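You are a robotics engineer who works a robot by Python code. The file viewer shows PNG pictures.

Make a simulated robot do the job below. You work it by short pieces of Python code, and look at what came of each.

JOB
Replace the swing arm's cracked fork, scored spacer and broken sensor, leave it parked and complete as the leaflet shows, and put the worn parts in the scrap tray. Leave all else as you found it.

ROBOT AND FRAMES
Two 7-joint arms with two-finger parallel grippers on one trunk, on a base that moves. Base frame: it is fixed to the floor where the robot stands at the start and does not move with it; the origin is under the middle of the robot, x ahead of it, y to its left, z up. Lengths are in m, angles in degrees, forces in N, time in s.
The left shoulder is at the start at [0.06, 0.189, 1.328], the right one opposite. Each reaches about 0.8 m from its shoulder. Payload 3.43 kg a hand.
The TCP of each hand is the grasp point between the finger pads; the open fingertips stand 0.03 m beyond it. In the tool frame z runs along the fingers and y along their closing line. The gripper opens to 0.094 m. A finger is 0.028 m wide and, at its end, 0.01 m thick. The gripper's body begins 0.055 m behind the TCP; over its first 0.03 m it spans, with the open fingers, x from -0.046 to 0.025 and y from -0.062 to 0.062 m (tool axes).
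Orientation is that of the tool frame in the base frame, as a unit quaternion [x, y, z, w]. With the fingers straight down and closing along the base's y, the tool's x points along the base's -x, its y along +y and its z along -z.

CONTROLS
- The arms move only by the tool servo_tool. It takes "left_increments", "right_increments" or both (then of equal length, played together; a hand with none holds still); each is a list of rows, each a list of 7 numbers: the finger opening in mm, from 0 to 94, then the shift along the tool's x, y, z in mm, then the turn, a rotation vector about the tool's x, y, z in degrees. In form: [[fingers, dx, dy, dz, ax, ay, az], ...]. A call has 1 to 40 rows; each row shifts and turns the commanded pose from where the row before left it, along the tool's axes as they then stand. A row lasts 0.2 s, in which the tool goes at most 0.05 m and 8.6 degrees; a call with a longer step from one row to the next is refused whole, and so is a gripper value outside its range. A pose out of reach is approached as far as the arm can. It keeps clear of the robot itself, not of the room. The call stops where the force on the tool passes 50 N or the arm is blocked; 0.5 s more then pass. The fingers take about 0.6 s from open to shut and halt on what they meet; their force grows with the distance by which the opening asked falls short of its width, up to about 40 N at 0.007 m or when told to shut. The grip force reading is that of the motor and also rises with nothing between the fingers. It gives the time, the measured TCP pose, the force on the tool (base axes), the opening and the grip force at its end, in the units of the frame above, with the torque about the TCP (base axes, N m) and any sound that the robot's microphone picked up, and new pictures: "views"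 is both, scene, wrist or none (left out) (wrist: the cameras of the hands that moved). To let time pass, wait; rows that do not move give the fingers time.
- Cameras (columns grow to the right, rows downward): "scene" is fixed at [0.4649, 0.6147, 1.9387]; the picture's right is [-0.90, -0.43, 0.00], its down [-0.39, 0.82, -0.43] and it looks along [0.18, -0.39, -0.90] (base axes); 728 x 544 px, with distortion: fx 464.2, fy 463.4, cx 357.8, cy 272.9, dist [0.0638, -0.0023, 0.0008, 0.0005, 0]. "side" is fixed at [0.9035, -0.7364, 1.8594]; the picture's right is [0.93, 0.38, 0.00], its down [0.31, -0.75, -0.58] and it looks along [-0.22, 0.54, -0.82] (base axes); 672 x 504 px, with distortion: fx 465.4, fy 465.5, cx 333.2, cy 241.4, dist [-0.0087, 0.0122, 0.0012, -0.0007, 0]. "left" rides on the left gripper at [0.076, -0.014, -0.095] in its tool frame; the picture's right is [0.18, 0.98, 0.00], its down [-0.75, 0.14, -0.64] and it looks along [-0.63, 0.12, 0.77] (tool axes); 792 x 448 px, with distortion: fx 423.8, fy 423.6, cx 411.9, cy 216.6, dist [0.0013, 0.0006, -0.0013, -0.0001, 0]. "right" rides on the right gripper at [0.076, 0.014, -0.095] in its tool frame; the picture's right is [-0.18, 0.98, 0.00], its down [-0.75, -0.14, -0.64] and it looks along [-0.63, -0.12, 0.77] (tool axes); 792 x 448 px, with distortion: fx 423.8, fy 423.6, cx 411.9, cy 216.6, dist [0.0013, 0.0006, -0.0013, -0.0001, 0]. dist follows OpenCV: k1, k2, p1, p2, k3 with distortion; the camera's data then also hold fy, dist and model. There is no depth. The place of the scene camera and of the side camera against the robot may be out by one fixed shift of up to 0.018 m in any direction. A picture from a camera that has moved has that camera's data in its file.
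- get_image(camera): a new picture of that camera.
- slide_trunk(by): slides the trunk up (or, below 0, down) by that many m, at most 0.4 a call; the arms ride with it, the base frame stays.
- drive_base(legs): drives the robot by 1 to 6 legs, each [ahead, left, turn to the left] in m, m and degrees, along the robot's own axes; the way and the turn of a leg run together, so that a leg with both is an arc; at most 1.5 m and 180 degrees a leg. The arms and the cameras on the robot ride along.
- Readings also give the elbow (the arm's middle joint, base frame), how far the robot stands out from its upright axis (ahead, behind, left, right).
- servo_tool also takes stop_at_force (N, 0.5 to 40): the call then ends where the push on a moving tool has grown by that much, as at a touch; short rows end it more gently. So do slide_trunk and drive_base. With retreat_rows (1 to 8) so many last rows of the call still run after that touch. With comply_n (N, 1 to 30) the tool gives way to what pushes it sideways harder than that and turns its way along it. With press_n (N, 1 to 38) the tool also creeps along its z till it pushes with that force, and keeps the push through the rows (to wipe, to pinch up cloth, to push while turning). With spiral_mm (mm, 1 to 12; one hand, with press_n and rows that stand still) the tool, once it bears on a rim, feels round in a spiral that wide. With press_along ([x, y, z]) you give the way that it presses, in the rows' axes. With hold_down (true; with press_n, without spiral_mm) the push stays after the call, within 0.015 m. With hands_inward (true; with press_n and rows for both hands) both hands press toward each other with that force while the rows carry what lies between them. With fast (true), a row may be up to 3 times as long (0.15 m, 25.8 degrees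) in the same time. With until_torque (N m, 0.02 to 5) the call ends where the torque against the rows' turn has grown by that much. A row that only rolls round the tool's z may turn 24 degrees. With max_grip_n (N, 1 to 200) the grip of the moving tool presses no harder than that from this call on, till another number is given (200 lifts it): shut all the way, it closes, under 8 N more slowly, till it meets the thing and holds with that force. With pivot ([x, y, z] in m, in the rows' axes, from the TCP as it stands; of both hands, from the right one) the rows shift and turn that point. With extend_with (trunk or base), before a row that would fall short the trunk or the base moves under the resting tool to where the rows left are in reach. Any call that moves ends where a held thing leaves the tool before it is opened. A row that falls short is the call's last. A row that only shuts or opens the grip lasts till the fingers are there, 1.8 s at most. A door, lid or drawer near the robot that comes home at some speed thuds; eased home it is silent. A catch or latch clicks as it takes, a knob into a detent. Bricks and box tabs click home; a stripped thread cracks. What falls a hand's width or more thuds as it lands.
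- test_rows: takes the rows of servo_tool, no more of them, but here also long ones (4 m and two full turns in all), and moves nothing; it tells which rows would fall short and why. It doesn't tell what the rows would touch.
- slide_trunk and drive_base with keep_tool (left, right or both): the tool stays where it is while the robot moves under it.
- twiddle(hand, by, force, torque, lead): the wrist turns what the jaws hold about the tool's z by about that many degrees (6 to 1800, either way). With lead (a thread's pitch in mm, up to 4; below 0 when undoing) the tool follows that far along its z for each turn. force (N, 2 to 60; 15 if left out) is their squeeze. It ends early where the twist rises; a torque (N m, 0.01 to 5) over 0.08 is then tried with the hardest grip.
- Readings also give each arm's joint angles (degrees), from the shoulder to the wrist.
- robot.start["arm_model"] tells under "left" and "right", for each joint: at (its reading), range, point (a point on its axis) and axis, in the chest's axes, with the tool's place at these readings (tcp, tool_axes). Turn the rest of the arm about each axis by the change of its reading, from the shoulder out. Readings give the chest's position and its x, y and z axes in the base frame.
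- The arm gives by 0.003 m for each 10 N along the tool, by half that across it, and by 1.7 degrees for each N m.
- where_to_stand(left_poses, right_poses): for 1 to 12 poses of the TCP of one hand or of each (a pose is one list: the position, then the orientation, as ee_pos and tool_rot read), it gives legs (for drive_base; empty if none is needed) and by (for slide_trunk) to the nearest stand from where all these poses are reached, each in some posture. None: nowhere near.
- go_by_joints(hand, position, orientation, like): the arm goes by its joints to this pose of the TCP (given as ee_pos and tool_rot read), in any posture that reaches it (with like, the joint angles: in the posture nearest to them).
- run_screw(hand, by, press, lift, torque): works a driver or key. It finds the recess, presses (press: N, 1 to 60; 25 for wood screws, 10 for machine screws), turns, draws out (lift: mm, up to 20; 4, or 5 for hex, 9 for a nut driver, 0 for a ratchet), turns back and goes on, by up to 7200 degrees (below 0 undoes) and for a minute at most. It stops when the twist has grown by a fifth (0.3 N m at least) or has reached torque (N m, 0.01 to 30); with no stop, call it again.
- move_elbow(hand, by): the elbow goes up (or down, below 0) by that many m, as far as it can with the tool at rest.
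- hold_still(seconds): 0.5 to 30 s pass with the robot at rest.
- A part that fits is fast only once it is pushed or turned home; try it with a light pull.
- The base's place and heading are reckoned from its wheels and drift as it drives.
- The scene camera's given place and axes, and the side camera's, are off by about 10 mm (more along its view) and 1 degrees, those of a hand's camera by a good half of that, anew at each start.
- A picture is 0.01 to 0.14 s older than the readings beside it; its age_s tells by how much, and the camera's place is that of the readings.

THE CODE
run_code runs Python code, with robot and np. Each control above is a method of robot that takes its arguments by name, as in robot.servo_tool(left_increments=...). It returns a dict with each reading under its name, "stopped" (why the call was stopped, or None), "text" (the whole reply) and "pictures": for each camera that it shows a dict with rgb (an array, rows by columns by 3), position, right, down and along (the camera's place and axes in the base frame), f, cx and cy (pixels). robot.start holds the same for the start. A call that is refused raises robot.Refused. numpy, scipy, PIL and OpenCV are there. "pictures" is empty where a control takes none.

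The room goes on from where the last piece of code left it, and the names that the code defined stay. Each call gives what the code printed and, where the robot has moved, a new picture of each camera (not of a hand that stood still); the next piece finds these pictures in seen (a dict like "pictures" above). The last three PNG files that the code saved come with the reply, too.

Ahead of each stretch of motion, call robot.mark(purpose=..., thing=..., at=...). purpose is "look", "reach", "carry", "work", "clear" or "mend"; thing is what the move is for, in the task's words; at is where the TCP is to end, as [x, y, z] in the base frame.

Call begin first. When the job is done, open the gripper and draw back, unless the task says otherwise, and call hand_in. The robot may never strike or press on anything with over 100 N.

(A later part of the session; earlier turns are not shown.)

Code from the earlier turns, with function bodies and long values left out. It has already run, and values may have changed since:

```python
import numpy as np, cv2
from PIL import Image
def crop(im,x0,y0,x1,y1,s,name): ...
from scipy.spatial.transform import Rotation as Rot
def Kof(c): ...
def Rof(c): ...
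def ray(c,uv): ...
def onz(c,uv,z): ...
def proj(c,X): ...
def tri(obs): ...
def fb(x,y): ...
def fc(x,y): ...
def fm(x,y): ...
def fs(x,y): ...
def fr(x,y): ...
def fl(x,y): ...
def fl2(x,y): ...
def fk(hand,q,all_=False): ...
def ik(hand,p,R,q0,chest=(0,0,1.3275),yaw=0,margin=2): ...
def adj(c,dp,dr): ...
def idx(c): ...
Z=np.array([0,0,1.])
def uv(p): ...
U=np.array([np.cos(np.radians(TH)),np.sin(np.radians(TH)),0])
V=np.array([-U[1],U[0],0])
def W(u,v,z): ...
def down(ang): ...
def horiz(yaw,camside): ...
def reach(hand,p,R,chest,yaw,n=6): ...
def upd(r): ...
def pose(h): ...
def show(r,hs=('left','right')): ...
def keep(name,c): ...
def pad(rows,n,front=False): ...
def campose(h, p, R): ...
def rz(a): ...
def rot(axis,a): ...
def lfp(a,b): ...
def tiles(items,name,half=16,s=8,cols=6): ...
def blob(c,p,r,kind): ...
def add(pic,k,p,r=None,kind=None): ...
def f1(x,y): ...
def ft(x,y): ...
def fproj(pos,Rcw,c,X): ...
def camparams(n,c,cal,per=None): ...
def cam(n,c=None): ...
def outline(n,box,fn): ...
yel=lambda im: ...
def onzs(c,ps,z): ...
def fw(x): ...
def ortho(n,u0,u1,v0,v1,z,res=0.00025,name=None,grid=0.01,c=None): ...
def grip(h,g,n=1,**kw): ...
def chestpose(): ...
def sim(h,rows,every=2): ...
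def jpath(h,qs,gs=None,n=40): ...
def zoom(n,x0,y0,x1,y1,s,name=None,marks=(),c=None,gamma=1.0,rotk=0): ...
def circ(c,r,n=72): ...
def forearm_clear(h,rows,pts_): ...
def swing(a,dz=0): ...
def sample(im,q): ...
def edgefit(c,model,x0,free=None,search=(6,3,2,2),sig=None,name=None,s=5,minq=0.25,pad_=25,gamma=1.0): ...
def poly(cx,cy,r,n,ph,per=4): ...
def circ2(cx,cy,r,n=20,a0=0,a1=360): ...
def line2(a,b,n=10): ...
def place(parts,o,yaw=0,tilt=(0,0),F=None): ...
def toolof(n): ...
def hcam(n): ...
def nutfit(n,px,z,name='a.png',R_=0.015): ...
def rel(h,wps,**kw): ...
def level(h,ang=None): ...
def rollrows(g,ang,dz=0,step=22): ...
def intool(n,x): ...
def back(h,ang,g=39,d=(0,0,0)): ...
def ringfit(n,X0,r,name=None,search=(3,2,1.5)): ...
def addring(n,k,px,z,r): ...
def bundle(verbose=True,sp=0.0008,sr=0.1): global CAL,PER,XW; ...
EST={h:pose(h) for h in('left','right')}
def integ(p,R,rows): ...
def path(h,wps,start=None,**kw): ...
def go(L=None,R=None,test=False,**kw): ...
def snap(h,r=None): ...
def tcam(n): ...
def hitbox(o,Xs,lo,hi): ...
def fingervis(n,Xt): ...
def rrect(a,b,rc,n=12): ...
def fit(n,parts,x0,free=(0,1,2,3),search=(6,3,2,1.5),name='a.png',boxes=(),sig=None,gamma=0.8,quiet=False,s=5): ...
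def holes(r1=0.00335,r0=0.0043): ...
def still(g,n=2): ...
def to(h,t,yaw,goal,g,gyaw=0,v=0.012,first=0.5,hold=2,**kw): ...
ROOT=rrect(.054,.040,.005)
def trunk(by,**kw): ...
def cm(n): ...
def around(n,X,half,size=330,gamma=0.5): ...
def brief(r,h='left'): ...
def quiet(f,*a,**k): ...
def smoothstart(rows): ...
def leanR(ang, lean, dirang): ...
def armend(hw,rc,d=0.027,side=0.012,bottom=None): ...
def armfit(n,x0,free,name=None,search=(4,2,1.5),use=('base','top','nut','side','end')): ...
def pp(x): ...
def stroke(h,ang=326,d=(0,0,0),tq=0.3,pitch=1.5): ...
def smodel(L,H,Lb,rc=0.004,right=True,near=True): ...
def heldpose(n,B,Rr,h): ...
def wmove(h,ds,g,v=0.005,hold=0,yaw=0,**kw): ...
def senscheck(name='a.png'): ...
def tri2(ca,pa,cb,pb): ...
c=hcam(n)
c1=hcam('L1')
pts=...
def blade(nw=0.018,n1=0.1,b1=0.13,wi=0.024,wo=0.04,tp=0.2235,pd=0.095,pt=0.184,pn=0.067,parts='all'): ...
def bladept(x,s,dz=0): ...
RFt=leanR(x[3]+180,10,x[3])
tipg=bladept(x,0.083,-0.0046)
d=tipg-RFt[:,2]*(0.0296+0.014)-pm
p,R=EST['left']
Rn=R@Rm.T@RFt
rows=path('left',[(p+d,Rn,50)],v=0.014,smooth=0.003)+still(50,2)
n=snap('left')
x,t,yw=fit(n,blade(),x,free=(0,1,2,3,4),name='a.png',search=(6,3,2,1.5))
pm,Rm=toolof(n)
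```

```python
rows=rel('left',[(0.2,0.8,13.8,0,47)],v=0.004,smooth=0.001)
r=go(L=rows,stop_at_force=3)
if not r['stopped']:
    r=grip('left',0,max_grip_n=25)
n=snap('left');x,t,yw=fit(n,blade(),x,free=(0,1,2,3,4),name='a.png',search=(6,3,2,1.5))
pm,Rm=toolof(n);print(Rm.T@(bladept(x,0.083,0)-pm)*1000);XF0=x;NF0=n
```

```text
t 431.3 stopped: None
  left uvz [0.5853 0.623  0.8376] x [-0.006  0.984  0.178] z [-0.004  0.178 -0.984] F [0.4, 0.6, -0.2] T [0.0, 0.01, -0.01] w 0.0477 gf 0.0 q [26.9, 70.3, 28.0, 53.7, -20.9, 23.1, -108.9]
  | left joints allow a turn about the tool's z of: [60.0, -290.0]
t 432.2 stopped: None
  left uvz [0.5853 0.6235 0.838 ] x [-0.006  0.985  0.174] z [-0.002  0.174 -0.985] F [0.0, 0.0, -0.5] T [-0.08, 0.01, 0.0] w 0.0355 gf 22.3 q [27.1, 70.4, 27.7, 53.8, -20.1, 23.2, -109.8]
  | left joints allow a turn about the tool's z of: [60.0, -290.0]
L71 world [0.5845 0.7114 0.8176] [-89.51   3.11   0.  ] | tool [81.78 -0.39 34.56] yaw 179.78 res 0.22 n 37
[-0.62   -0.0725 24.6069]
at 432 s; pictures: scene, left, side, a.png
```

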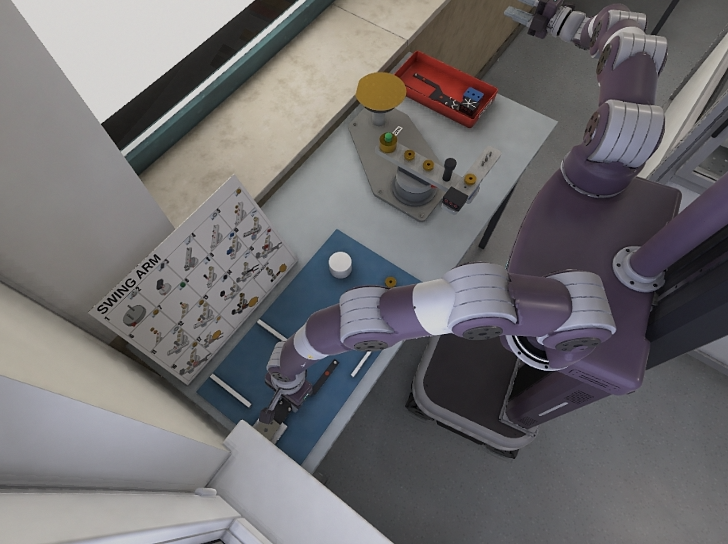

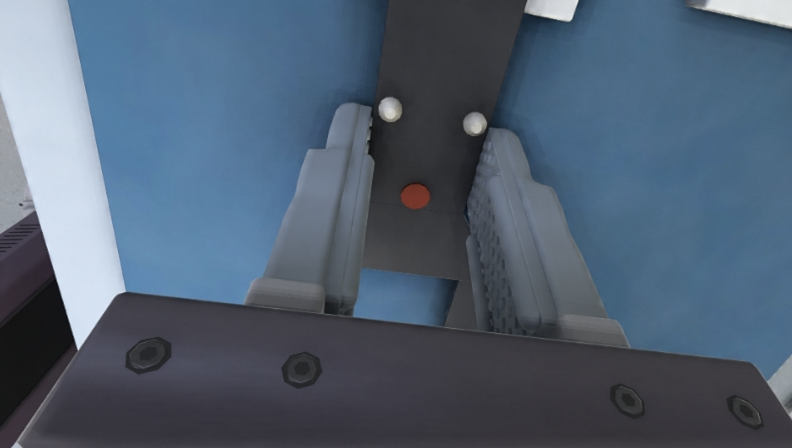

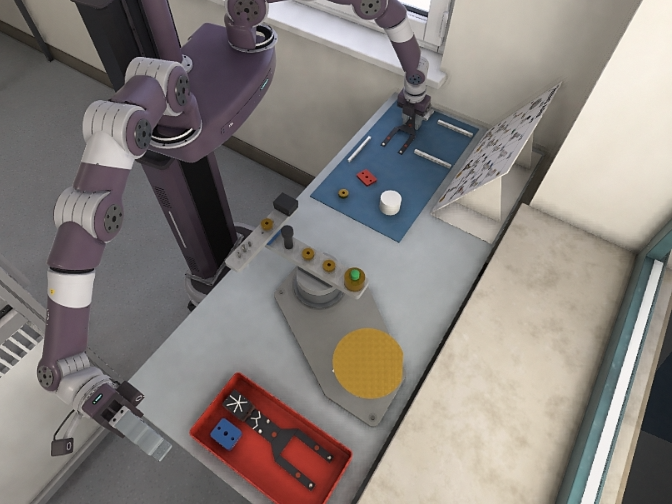

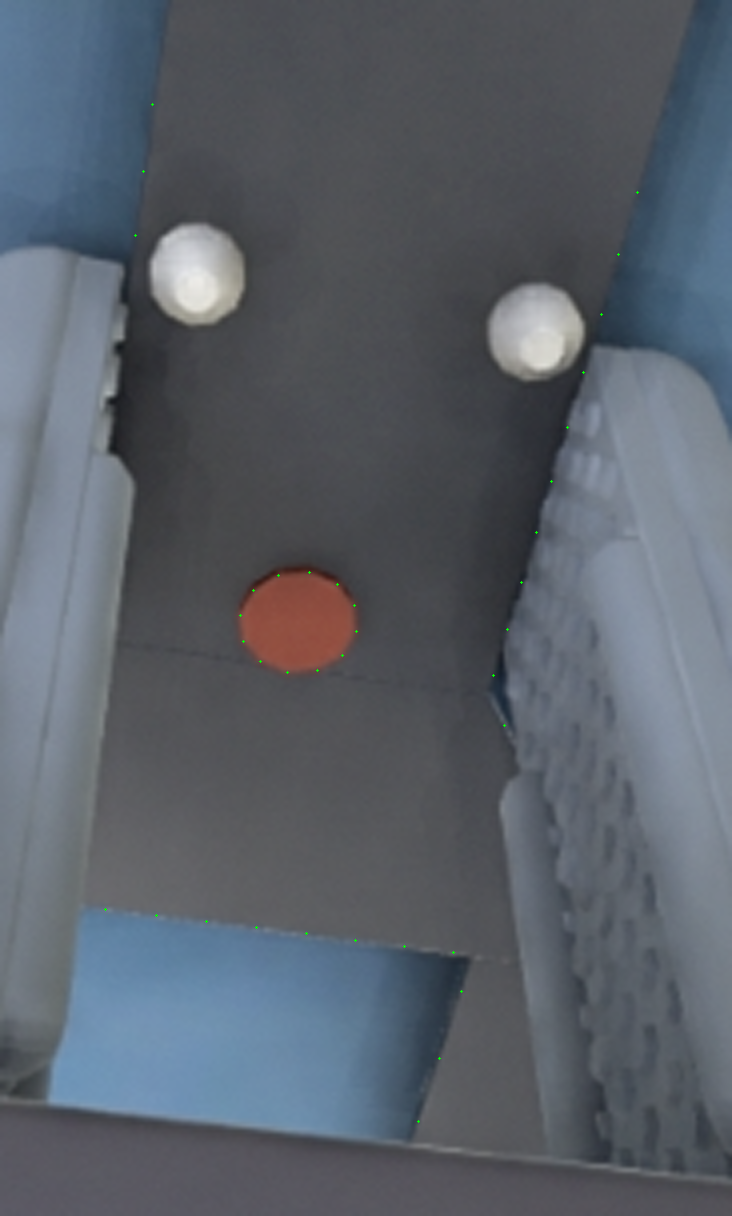

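```python
robot.mark(purpose='carry',thing='new fork',at=list(W(0.584,0.515,0.836)))
r=wmove('left',[(0,-1,14)],0,v=0.004,hold=2,stop_at_force=6);print(r.get('left_mean force'))
n=snap('left');x,t,yw=fit(n,blade(),XF0+[0,-0.001,0.014,0,0,0],free=(0,1,2,3,4),name='a.png',search=(6,3,2,1.5))
pm,Rm=toolof(n);print(Rm.T@(bladept(x,0.083,0)-pm)*1000)
```

```text
t 434.0 stopped: None
  left uvz [0.5853 0.622  0.8502] x [-0.005  0.985  0.171] z [-0.001  0.171 -0.985] F [0.1, 0.6, -1.7] T [-0.13, 0.02, 0.0] w 0.0355 gf 22.2 q [27.0, 67.5, 28.4, 56.0, -19.9, 23.2, -109.8]
  | left joints allow a turn about the tool's z of: [60.0, -290.0]
[-0.14, 0.08, -1.6]
L72 world [0.5856 0.7096 0.8335] [-89.49   3.5    0.  ] | tool [82.3  -0.47 33.33] yaw 179.76 res 0.18 n 37
[-0.1731 -0.1205 23.9673]
at 434 s; pictures: scene, left, side, a.png
```

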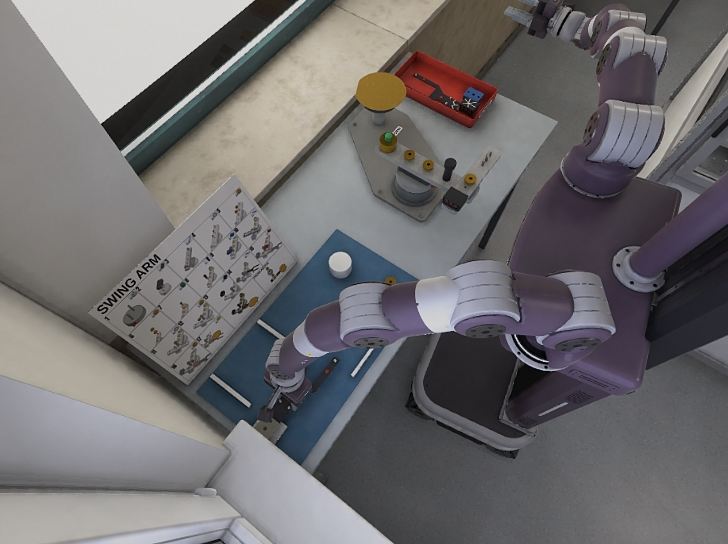

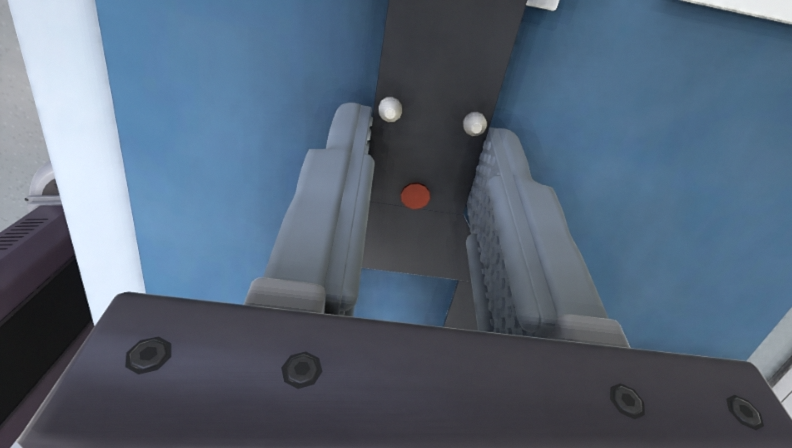

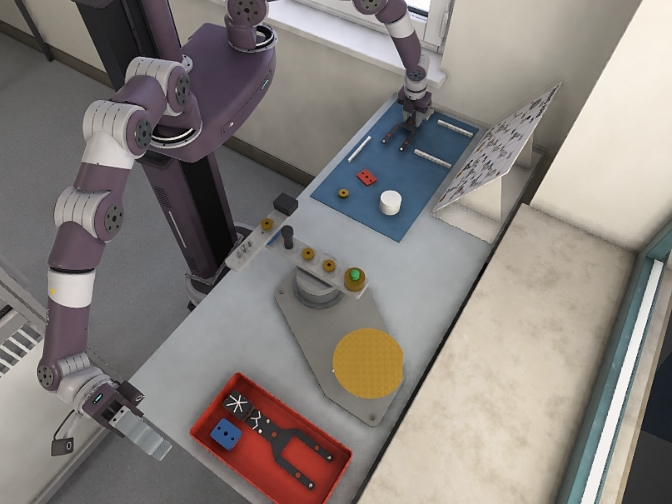

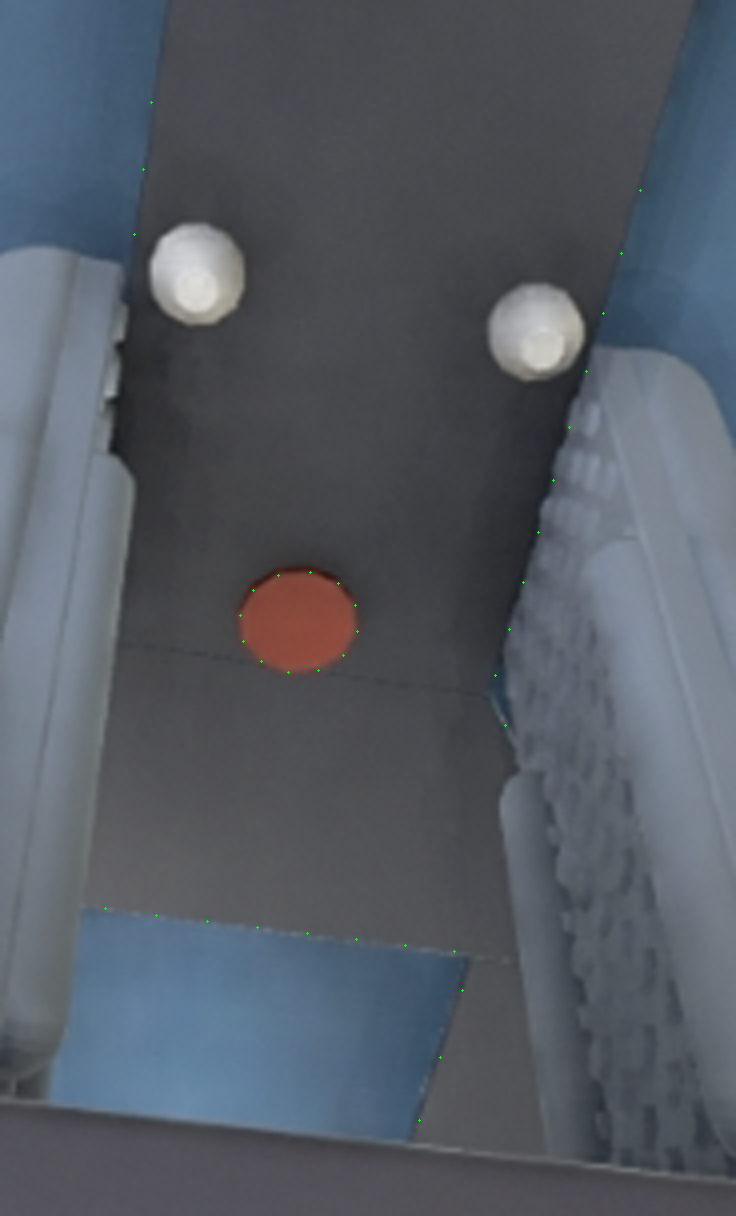

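```python
p,R=EST['left']
Rl=Rot.from_rotvec(U*np.radians(-5.0)).as_matrix()@R;print(np.round(uv(Rl[:,2]),3),np.round(uv(Rl[:,0]),3))
tip=p+R[:,2]*0.0296
tip2=W(uv(tip)[0],uv(tip)[1]-0.107,0.804+0.0013+0.008)
rows=path('left',[(p-V*0.06+Z*0.005,R,0),(tip2-Rl[:,2]*0.0296+Z*0.006+V*0.004,Rl,0),(tip2-Rl[:,2]*0.0296,Rl,0)],v=0.02,w=3,smooth=0.008)+still(0,1)
r=go(L=rows)
r=wmove('left',[(0,0,-11)],0,v=0.0025,stop_at_force=2.5)
n=snap('left');x,t,yw=fit(n,blade(),[0.585,0.603,0.807,-89.5,-1.8,0],free=(0,1,2,3,4),name='a.png',search=(8,4,2,1.5))
```

```text
[-0.002  0.088 -0.996] [-0.006  0.996  0.088]
t 435.8 stopped: None
  left uvz [0.5847 0.5184 0.8435] x [-0.007  0.996  0.09 ] z [ 0.001  0.09  -0.996] F [0.0, 0.8, -1.5] T [-0.07, 0.0, -0.06] w 0.0355 gf 22.2 q [17.3, 60.4, 35.2, 66.0, -16.1, 16.3, -102.7]
  | left joints allow a turn about the tool's z of: [70.0, -280.0]
t 437.5 stopped: stopped in row 6 (left hand): the force on the tool changed by as much as was asked; the commanded pose now lies on the row's line, as far along as the tool got
  left uvz [0.5851 0.5179 0.8357] x [-0.007  0.996  0.09 ] z [ 0.001  0.09  -0.996] F [-0.2, 0.3, -1.6] T [-0.07, 0.03, 0.0] w 0.0355 gf 22.3 q [17.3, 62.1, 35.0, 64.8, -16.3, 16.2, -102.5]
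  | left joints allow a turn about the tool's z of: [70.0, -280.0]
  | stopped in row 6 (left hand): the force on the tool changed by as much as was asked; the commanded pose now lies on the row's line, as far along as the tool got
L73 world [0.5841 0.6033 0.8076] [-89.27  -1.63   0.  ] | tool [81.79 -0.52 34.61] yaw 179.72 res 0.22 n 32
at 437 s; pictures: scene, left, side, a.png
```

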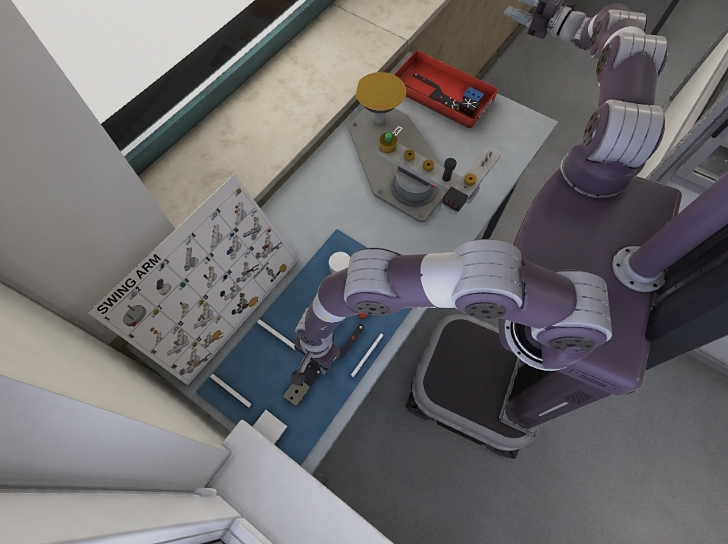

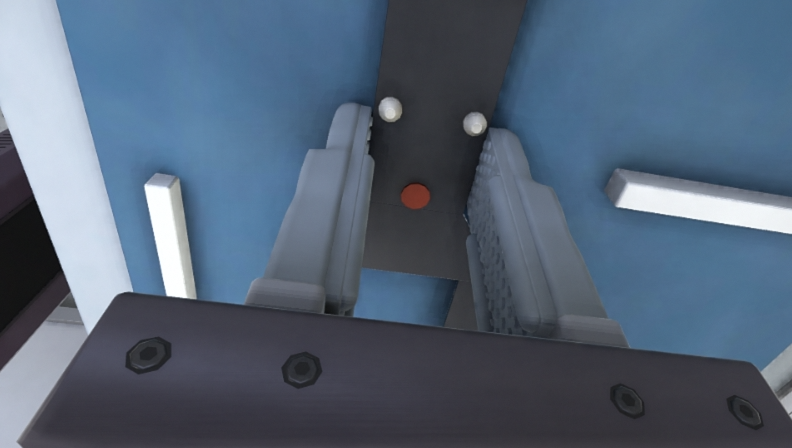

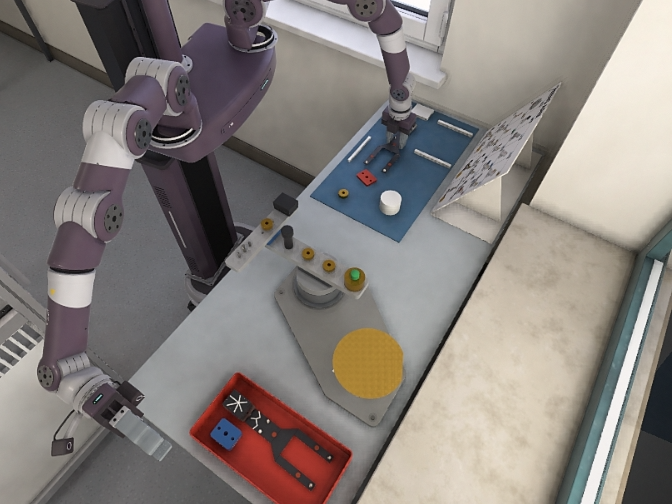

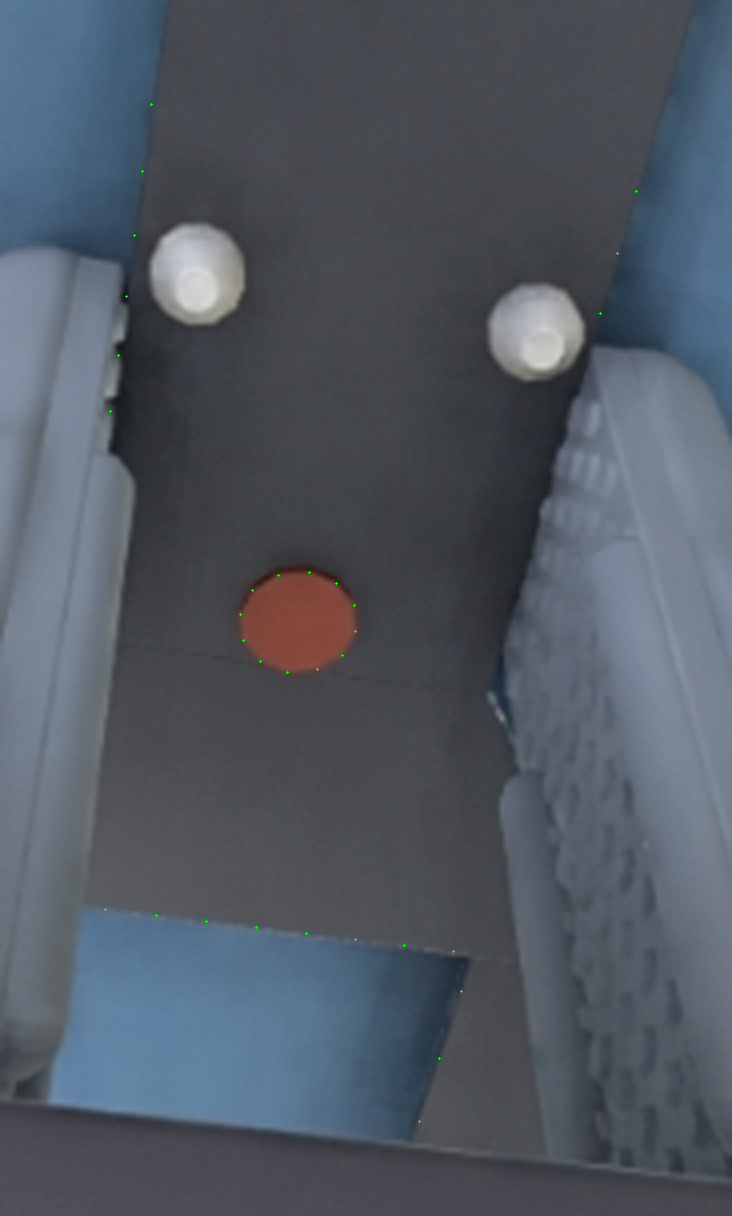

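```python
p,R=EST['left']
robot.mark(purpose='reach',thing='new fork',at=list(W(0.5841,0.601,0.8355)))
rows=[[40,0,0,0,0,0,0],[50,0,0,0,0,0,0]]+path('left',[(p+Z*0.014+V*0.012,R,54),(W(0.5841,0.6005,0.851),down(90.7),54)],v=0.022,w=3,g0=50,smooth=0.008)+still(54,2)
r=go(L=rows)
n=snap('left');x,t,yw=fit(n,ROOT+holes() if False else ROOT,[0.5841,0.6033,0.814,90.7],name='a.png',search=(8,4,2,1.5))
```

```text
t 439.8 stopped: None
  left uvz [0.5838 0.5989 0.8509] x [-0.01   1.     0.001] z [-0.002  0.001 -1.   ] F [0.9, -0.4, -0.3] T [0.0, -0.02, 0.02] w 0.0535 gf 0.0 q [28.2, 69.8, 23.9, 57.3, -0.1, 29.0, -128.8]
  | left joints allow a turn about the tool's z of: [40.0, -300.0]
L74 world [0.585  0.6031 0.8144] [90.28  0.    0.  ] | tool [ 3.34  0.69 35.68] yaw 0.13 res 0.08 n 60
at 440 s; pictures: scene, left, side, a.png
```

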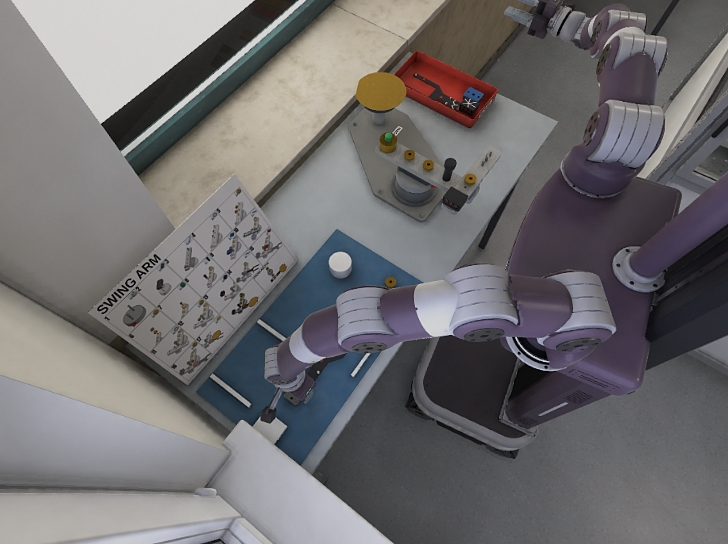

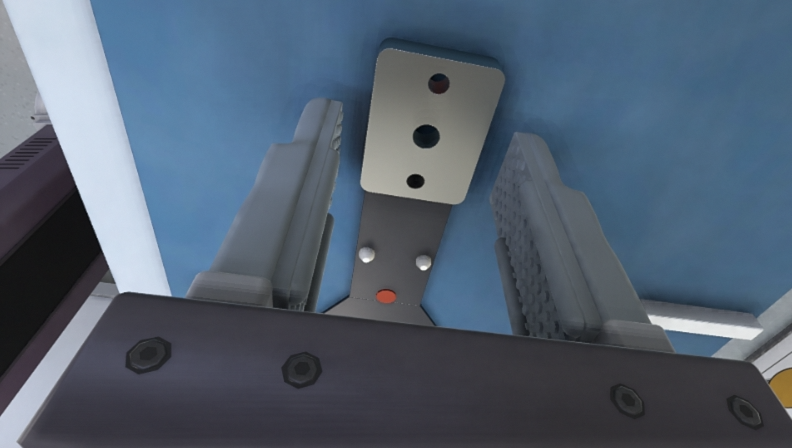

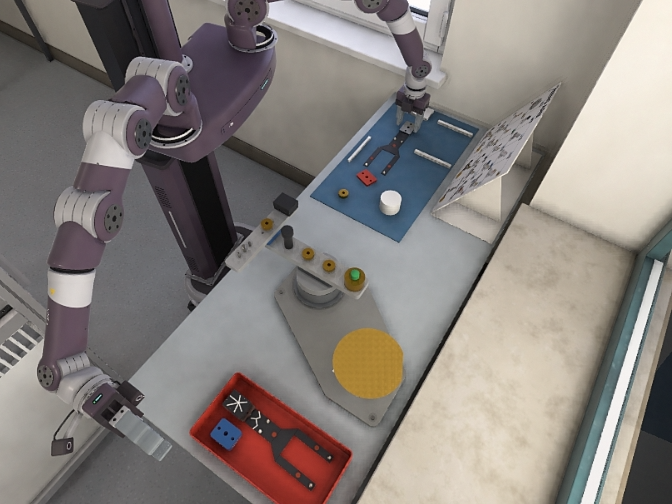

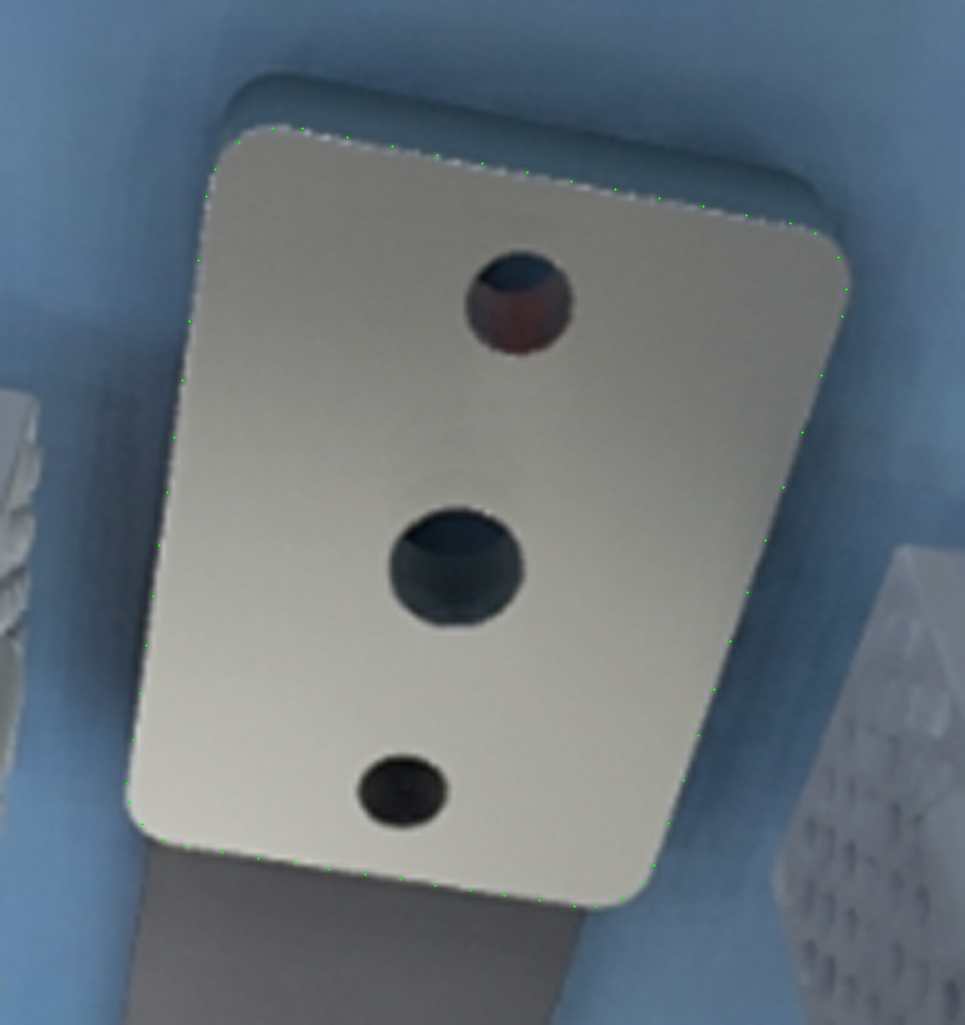

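```python
ROOT2=ROOT+holes(0.0035,0.0046)
rows=rel('left',[(0,0.8,13.9,0.1,48)],v=0.004,smooth=0.001)
r=go(L=rows,stop_at_force=3)
if not r['stopped']:
    r=grip('left',0,max_grip_n=200)
n=snap('left');x,t,yw=fit(n,ROOT2,[0.585,0.6031,0.8144,90.3],name='a.png',search=(6,3,2,1.5))
```

```text
t 441.3 stopped: None
  left uvz [0.5846 0.6023 0.8358] x [-0.01   1.    -0.001] z [ 0.004 -0.001 -1.   ] F [0.1, 0.5, 0.9] T [0.02, 0.0, 0.0] w 0.0477 gf 0.0 q [28.5, 72.7, 23.2, 55.1, 0.6, 28.7, -129.7]
  | left joints allow a turn about the tool's z of: [40.0, -300.0]
t 441.9 stopped: None
  left uvz [0.5834 0.6006 0.8363] x [-0.008  1.     0.   ] z [ 0.003  0.    -1.   ] F [-0.2, 1.5, 0.8] T [0.0, 0.03, -0.04] w 0.0392 gf 40.2 q [28.5, 72.6, 23.4, 55.3, 0.4, 28.6, -129.4]
  | left joints allow a turn about the tool's z of: [40.0, -300.0]
L75 world [0.5832 0.603  0.8133] [90.38  0.    0.  ] | tool [ 1.46 -0.19 22.39] yaw 0.12 res 0.26 n 88
at 442 s; pictures: scene, left, side, a.png
```

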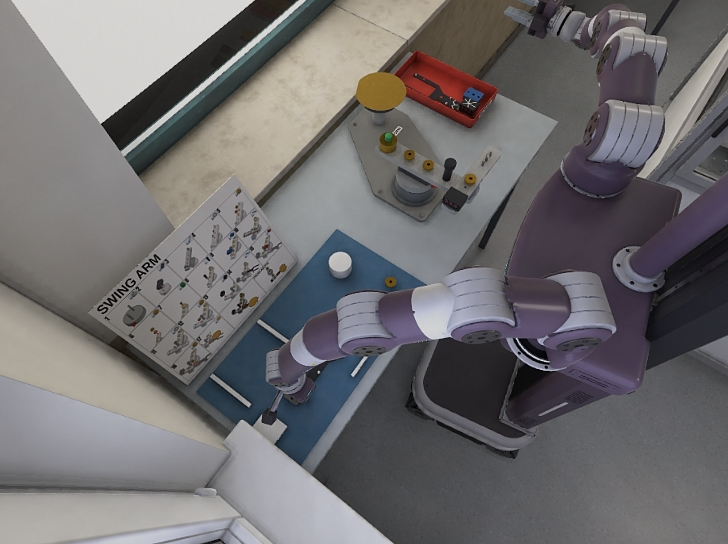

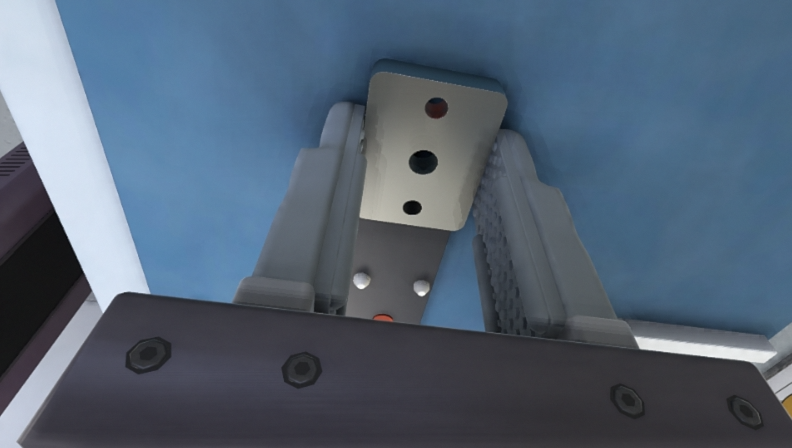

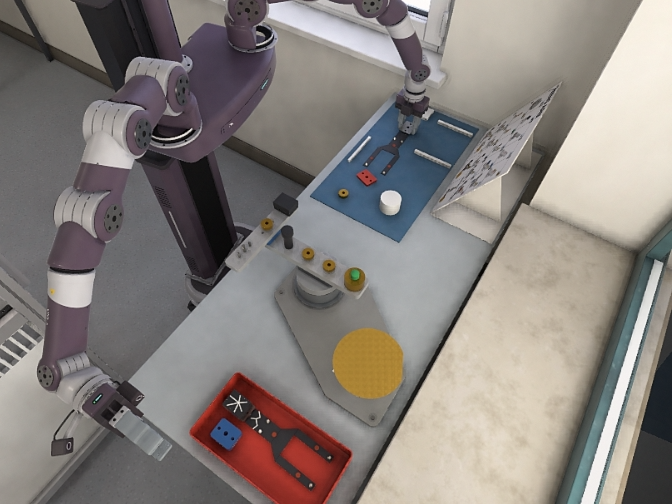

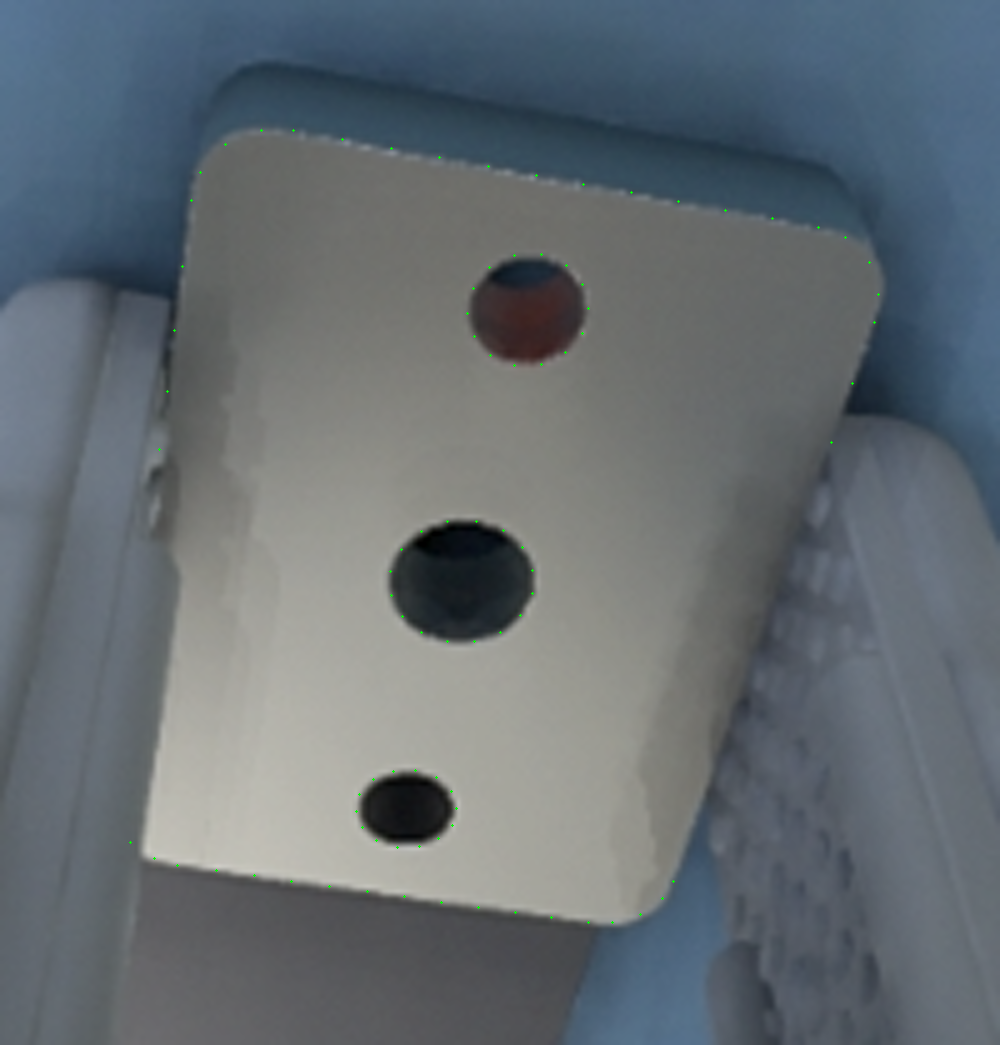

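```python
robot.mark(purpose='carry',thing='new fork',at=list(W(0.531,-0.1455,0.985)))
ROOT2=ROOT+holes(0.00335,0.0045)
r=trunk(0.05)
n=snap('left');x,t,yw=fit(n,ROOT2,[0.5835,0.603,0.864,90.3,0,0],free=(0,1,2,3,4),name='a.png',search=(6,3,2,1.5))
Image.fromarray(np.hstack([zoom(n,330,40,530,330,3),zoom('L75',330,40,530,330,3)])).save('b.png')
```

```text
t 443.1 stopped: None
  left uvz [0.5838 0.6021 0.8862] x [-0.01   1.     0.002] z [ 0.004  0.002 -1.   ] F [-0.1, 0.1, -1.7] T [0.11, 0.0, -0.02] w 0.0392 gf 39.9 q [28.4, 72.3, 22.7, 56.3, 0.3, 28.4, -129.3]
  right uvz [ 0.7006 -0.5594  1.1189] x [ 0.002 -1.    -0.007] z [ 1.     0.002 -0.004] F [1.0, -0.5, 0.4] T [-0.02, 0.0, -0.02] w 0.04 gf 0.1 q [79.3, 81.2, 17.3, 33.9, -75.0, -74.0, -44.3]
[0.2197, 0.0658, 1.3116]
L76 world [0.5845 0.604  0.8634] [90.47  0.25  0.  ] | tool [ 1.65 -0.2  22.08] yaw 0.09 res 0.19 n 91
at 443 s; pictures: scene, right, left, side, a.png, b.png
```

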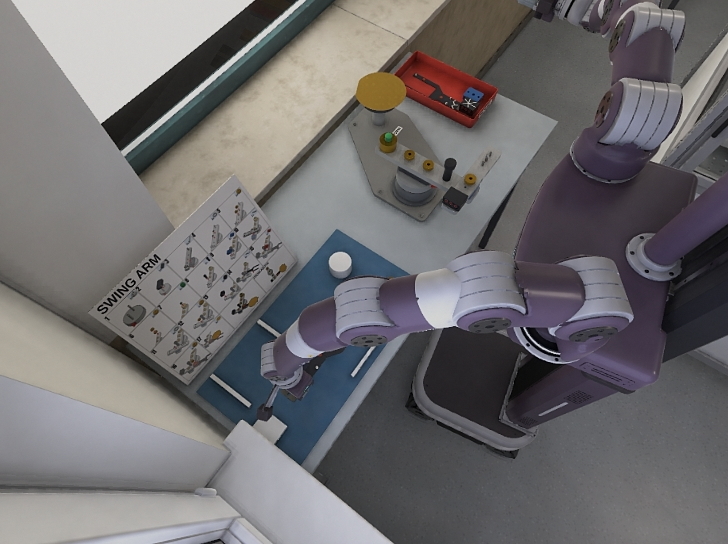

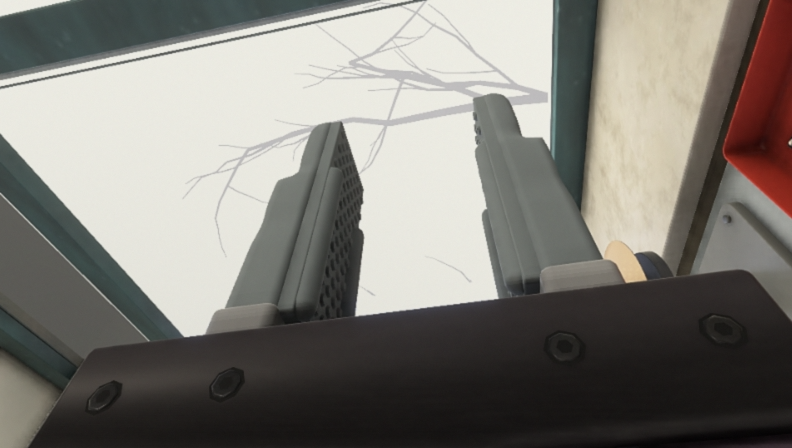

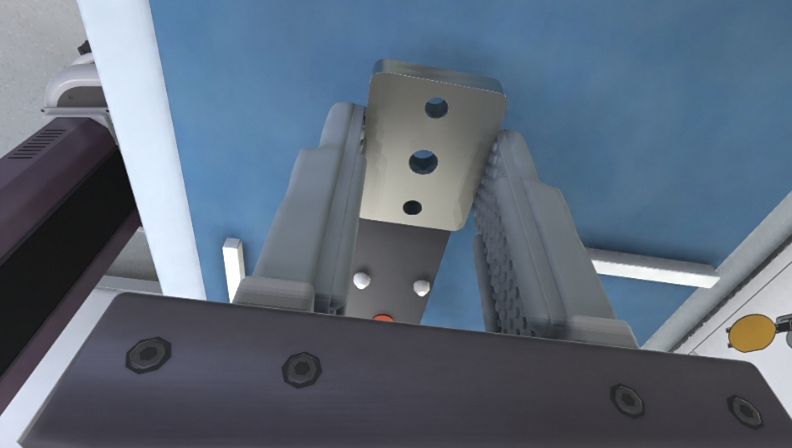

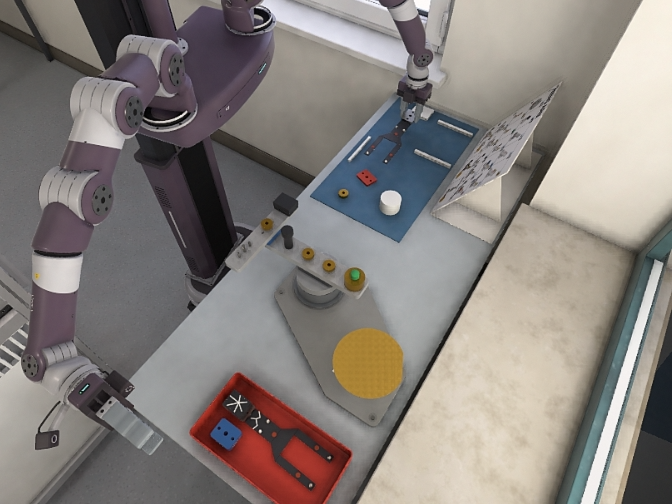

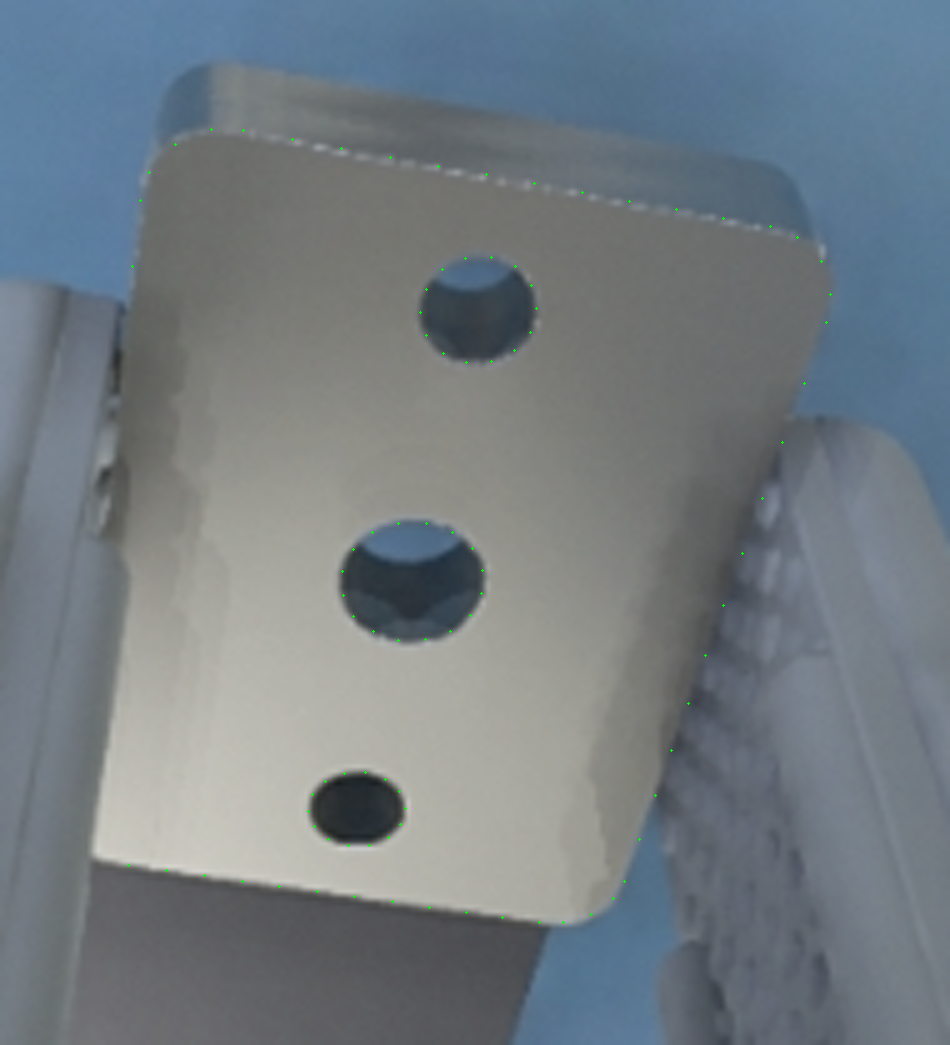

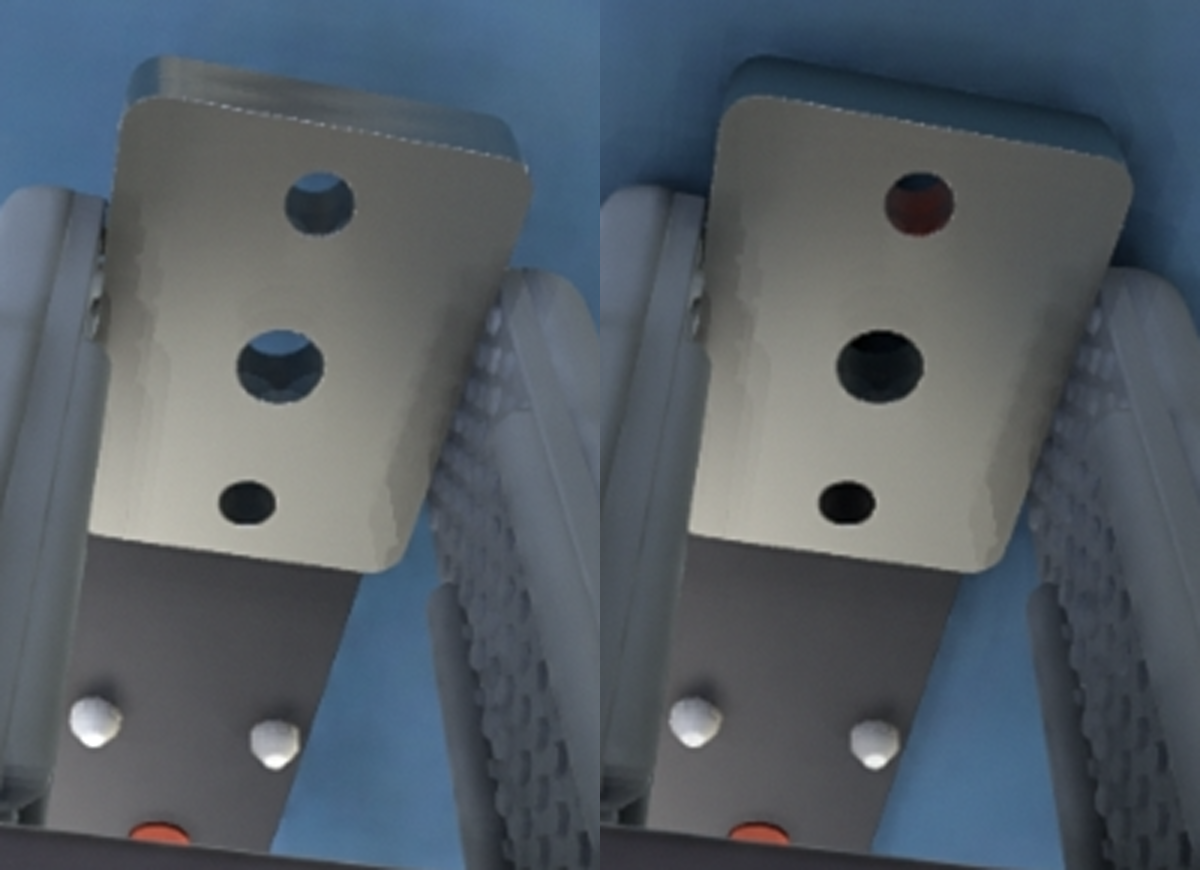

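```python
RK=down(89.9);tg=W(0.5312,-0.1456,1.022)
wps=[(W(0.565,0.47,0.99),RK,0),(W(0.533,0.31,1.055),RK,0),(W(0.5312,-0.10,1.05),RK,0),(tg+Z*0.014+V*0.004,RK,0),(tg,RK,0)]
rows=smoothstart(path('left',wps,v=0.036,smooth=0.02))+still(0,2)
sim('left',rows,3);go(L=rows,test=True);
```

```text
0 tcp [0.583 0.597 0.89 ] wrist [0.582 0.596 1.095] elbow [0.461 0.497 1.318] [  28.   71.   24.   58.    0.   28. -129.] 0.0
3 tcp [0.574 0.533 0.94 ] wrist [0.573 0.533 1.145] elbow [0.466 0.463 1.386] [  22.   54.   31.   75.   -0.   21. -123.] 0.0
6 tcp [0.56  0.45  0.998] wrist [0.56  0.449 1.203] elbow [0.46  0.406 1.453] [  12.   37.   36.   91.   -0.   16. -113.] 0.0
9 tcp [0.541 0.355 1.036] wrist [0.541 0.355 1.241] elbow [0.446 0.34  1.496] [ -2.  25.  38. 103.  -0.  13. -99.] 0.0
12 tcp [0.532 0.256 1.053] wrist [0.532 0.256 1.258] elbow [0.433 0.271 1.512] [-20.  21.  38. 107.  -0.  14. -81.] 0.0
15 tcp [0.532 0.153 1.052] wrist [0.531 0.152 1.257] elbow [0.425 0.205 1.502] [-37.  26.  35. 101.  -0.  18. -63.] 0.0
18 tcp [0.531 0.049 1.05 ] wrist [0.531 0.049 1.255] elbow [0.414 0.146 1.482] [-51.  34.  30.  89.  -0.  27. -50.] 0.0
21 tcp [ 0.531 -0.054  1.049] wrist [ 0.53  -0.054  1.254] elbow [0.404 0.093 1.445] [-61.  47.  22.  73.  -0.  38. -40.] 0.0
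24 tcp [ 0.531 -0.141  1.029] wrist [ 0.53  -0.141  1.234] elbow [0.398 0.05  1.377] [-67.  66.  11.  51.  -0.  51. -35.] 0.0
27 tcp [ 0.531 -0.145  1.02 ] wrist [ 0.53  -0.145  1.225] elbow [0.399 0.048 1.367] [-67.  69.  11.  49.  -0.  52. -34.] 0.0
28 rows: every row is in reach
at 443 s; pictures: scene, side
```

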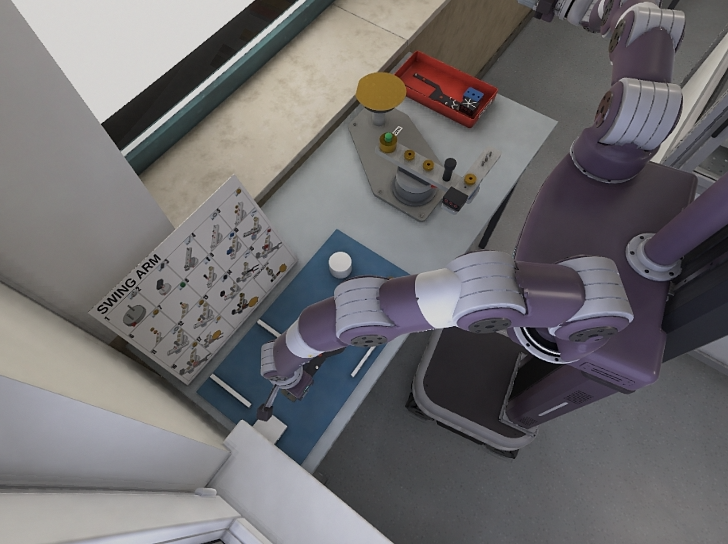

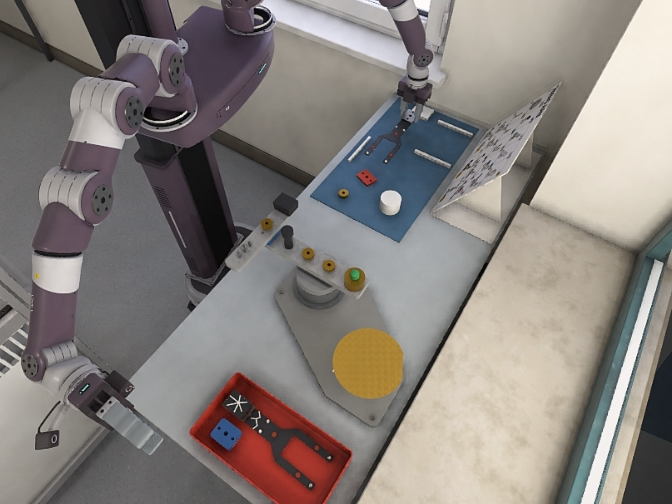

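```python
r=go(L=rows)
n=snap('left');print(n)
x,t,yw=fit(n,ROOT2,[0.5312,-0.144,uv(pose('left')[0])[2]-0.0222,89.8,0,0],name=None,search=(8,4,2,1.5))
zoom(n,350,0,540,130,6,name='a.png',gamma=0.9);
```

```text
t 449.6 stopped: None
  left uvz [ 0.5315 -0.1449  1.0214] x [-0.001  1.     0.004] z [-0.002  0.004 -1.   ] F [0.0, -0.4, -1.8] T [0.03, -0.01, -0.01] w 0.0392 gf 40.1 q [-66.5, 66.9, 12.4, 49.3, 0.1, 51.4, -34.6]
  | left joints allow a turn about the tool's z of: [130.0, -200.0]
L77
L77 world [ 0.5321 -0.1431  0.9982] [90.11  0.    0.  ] | tool [ 1.   -0.1  23.02] yaw -0.06 res 0.21 n 91
at 450 s; pictures: scene, left, side, a.png
```

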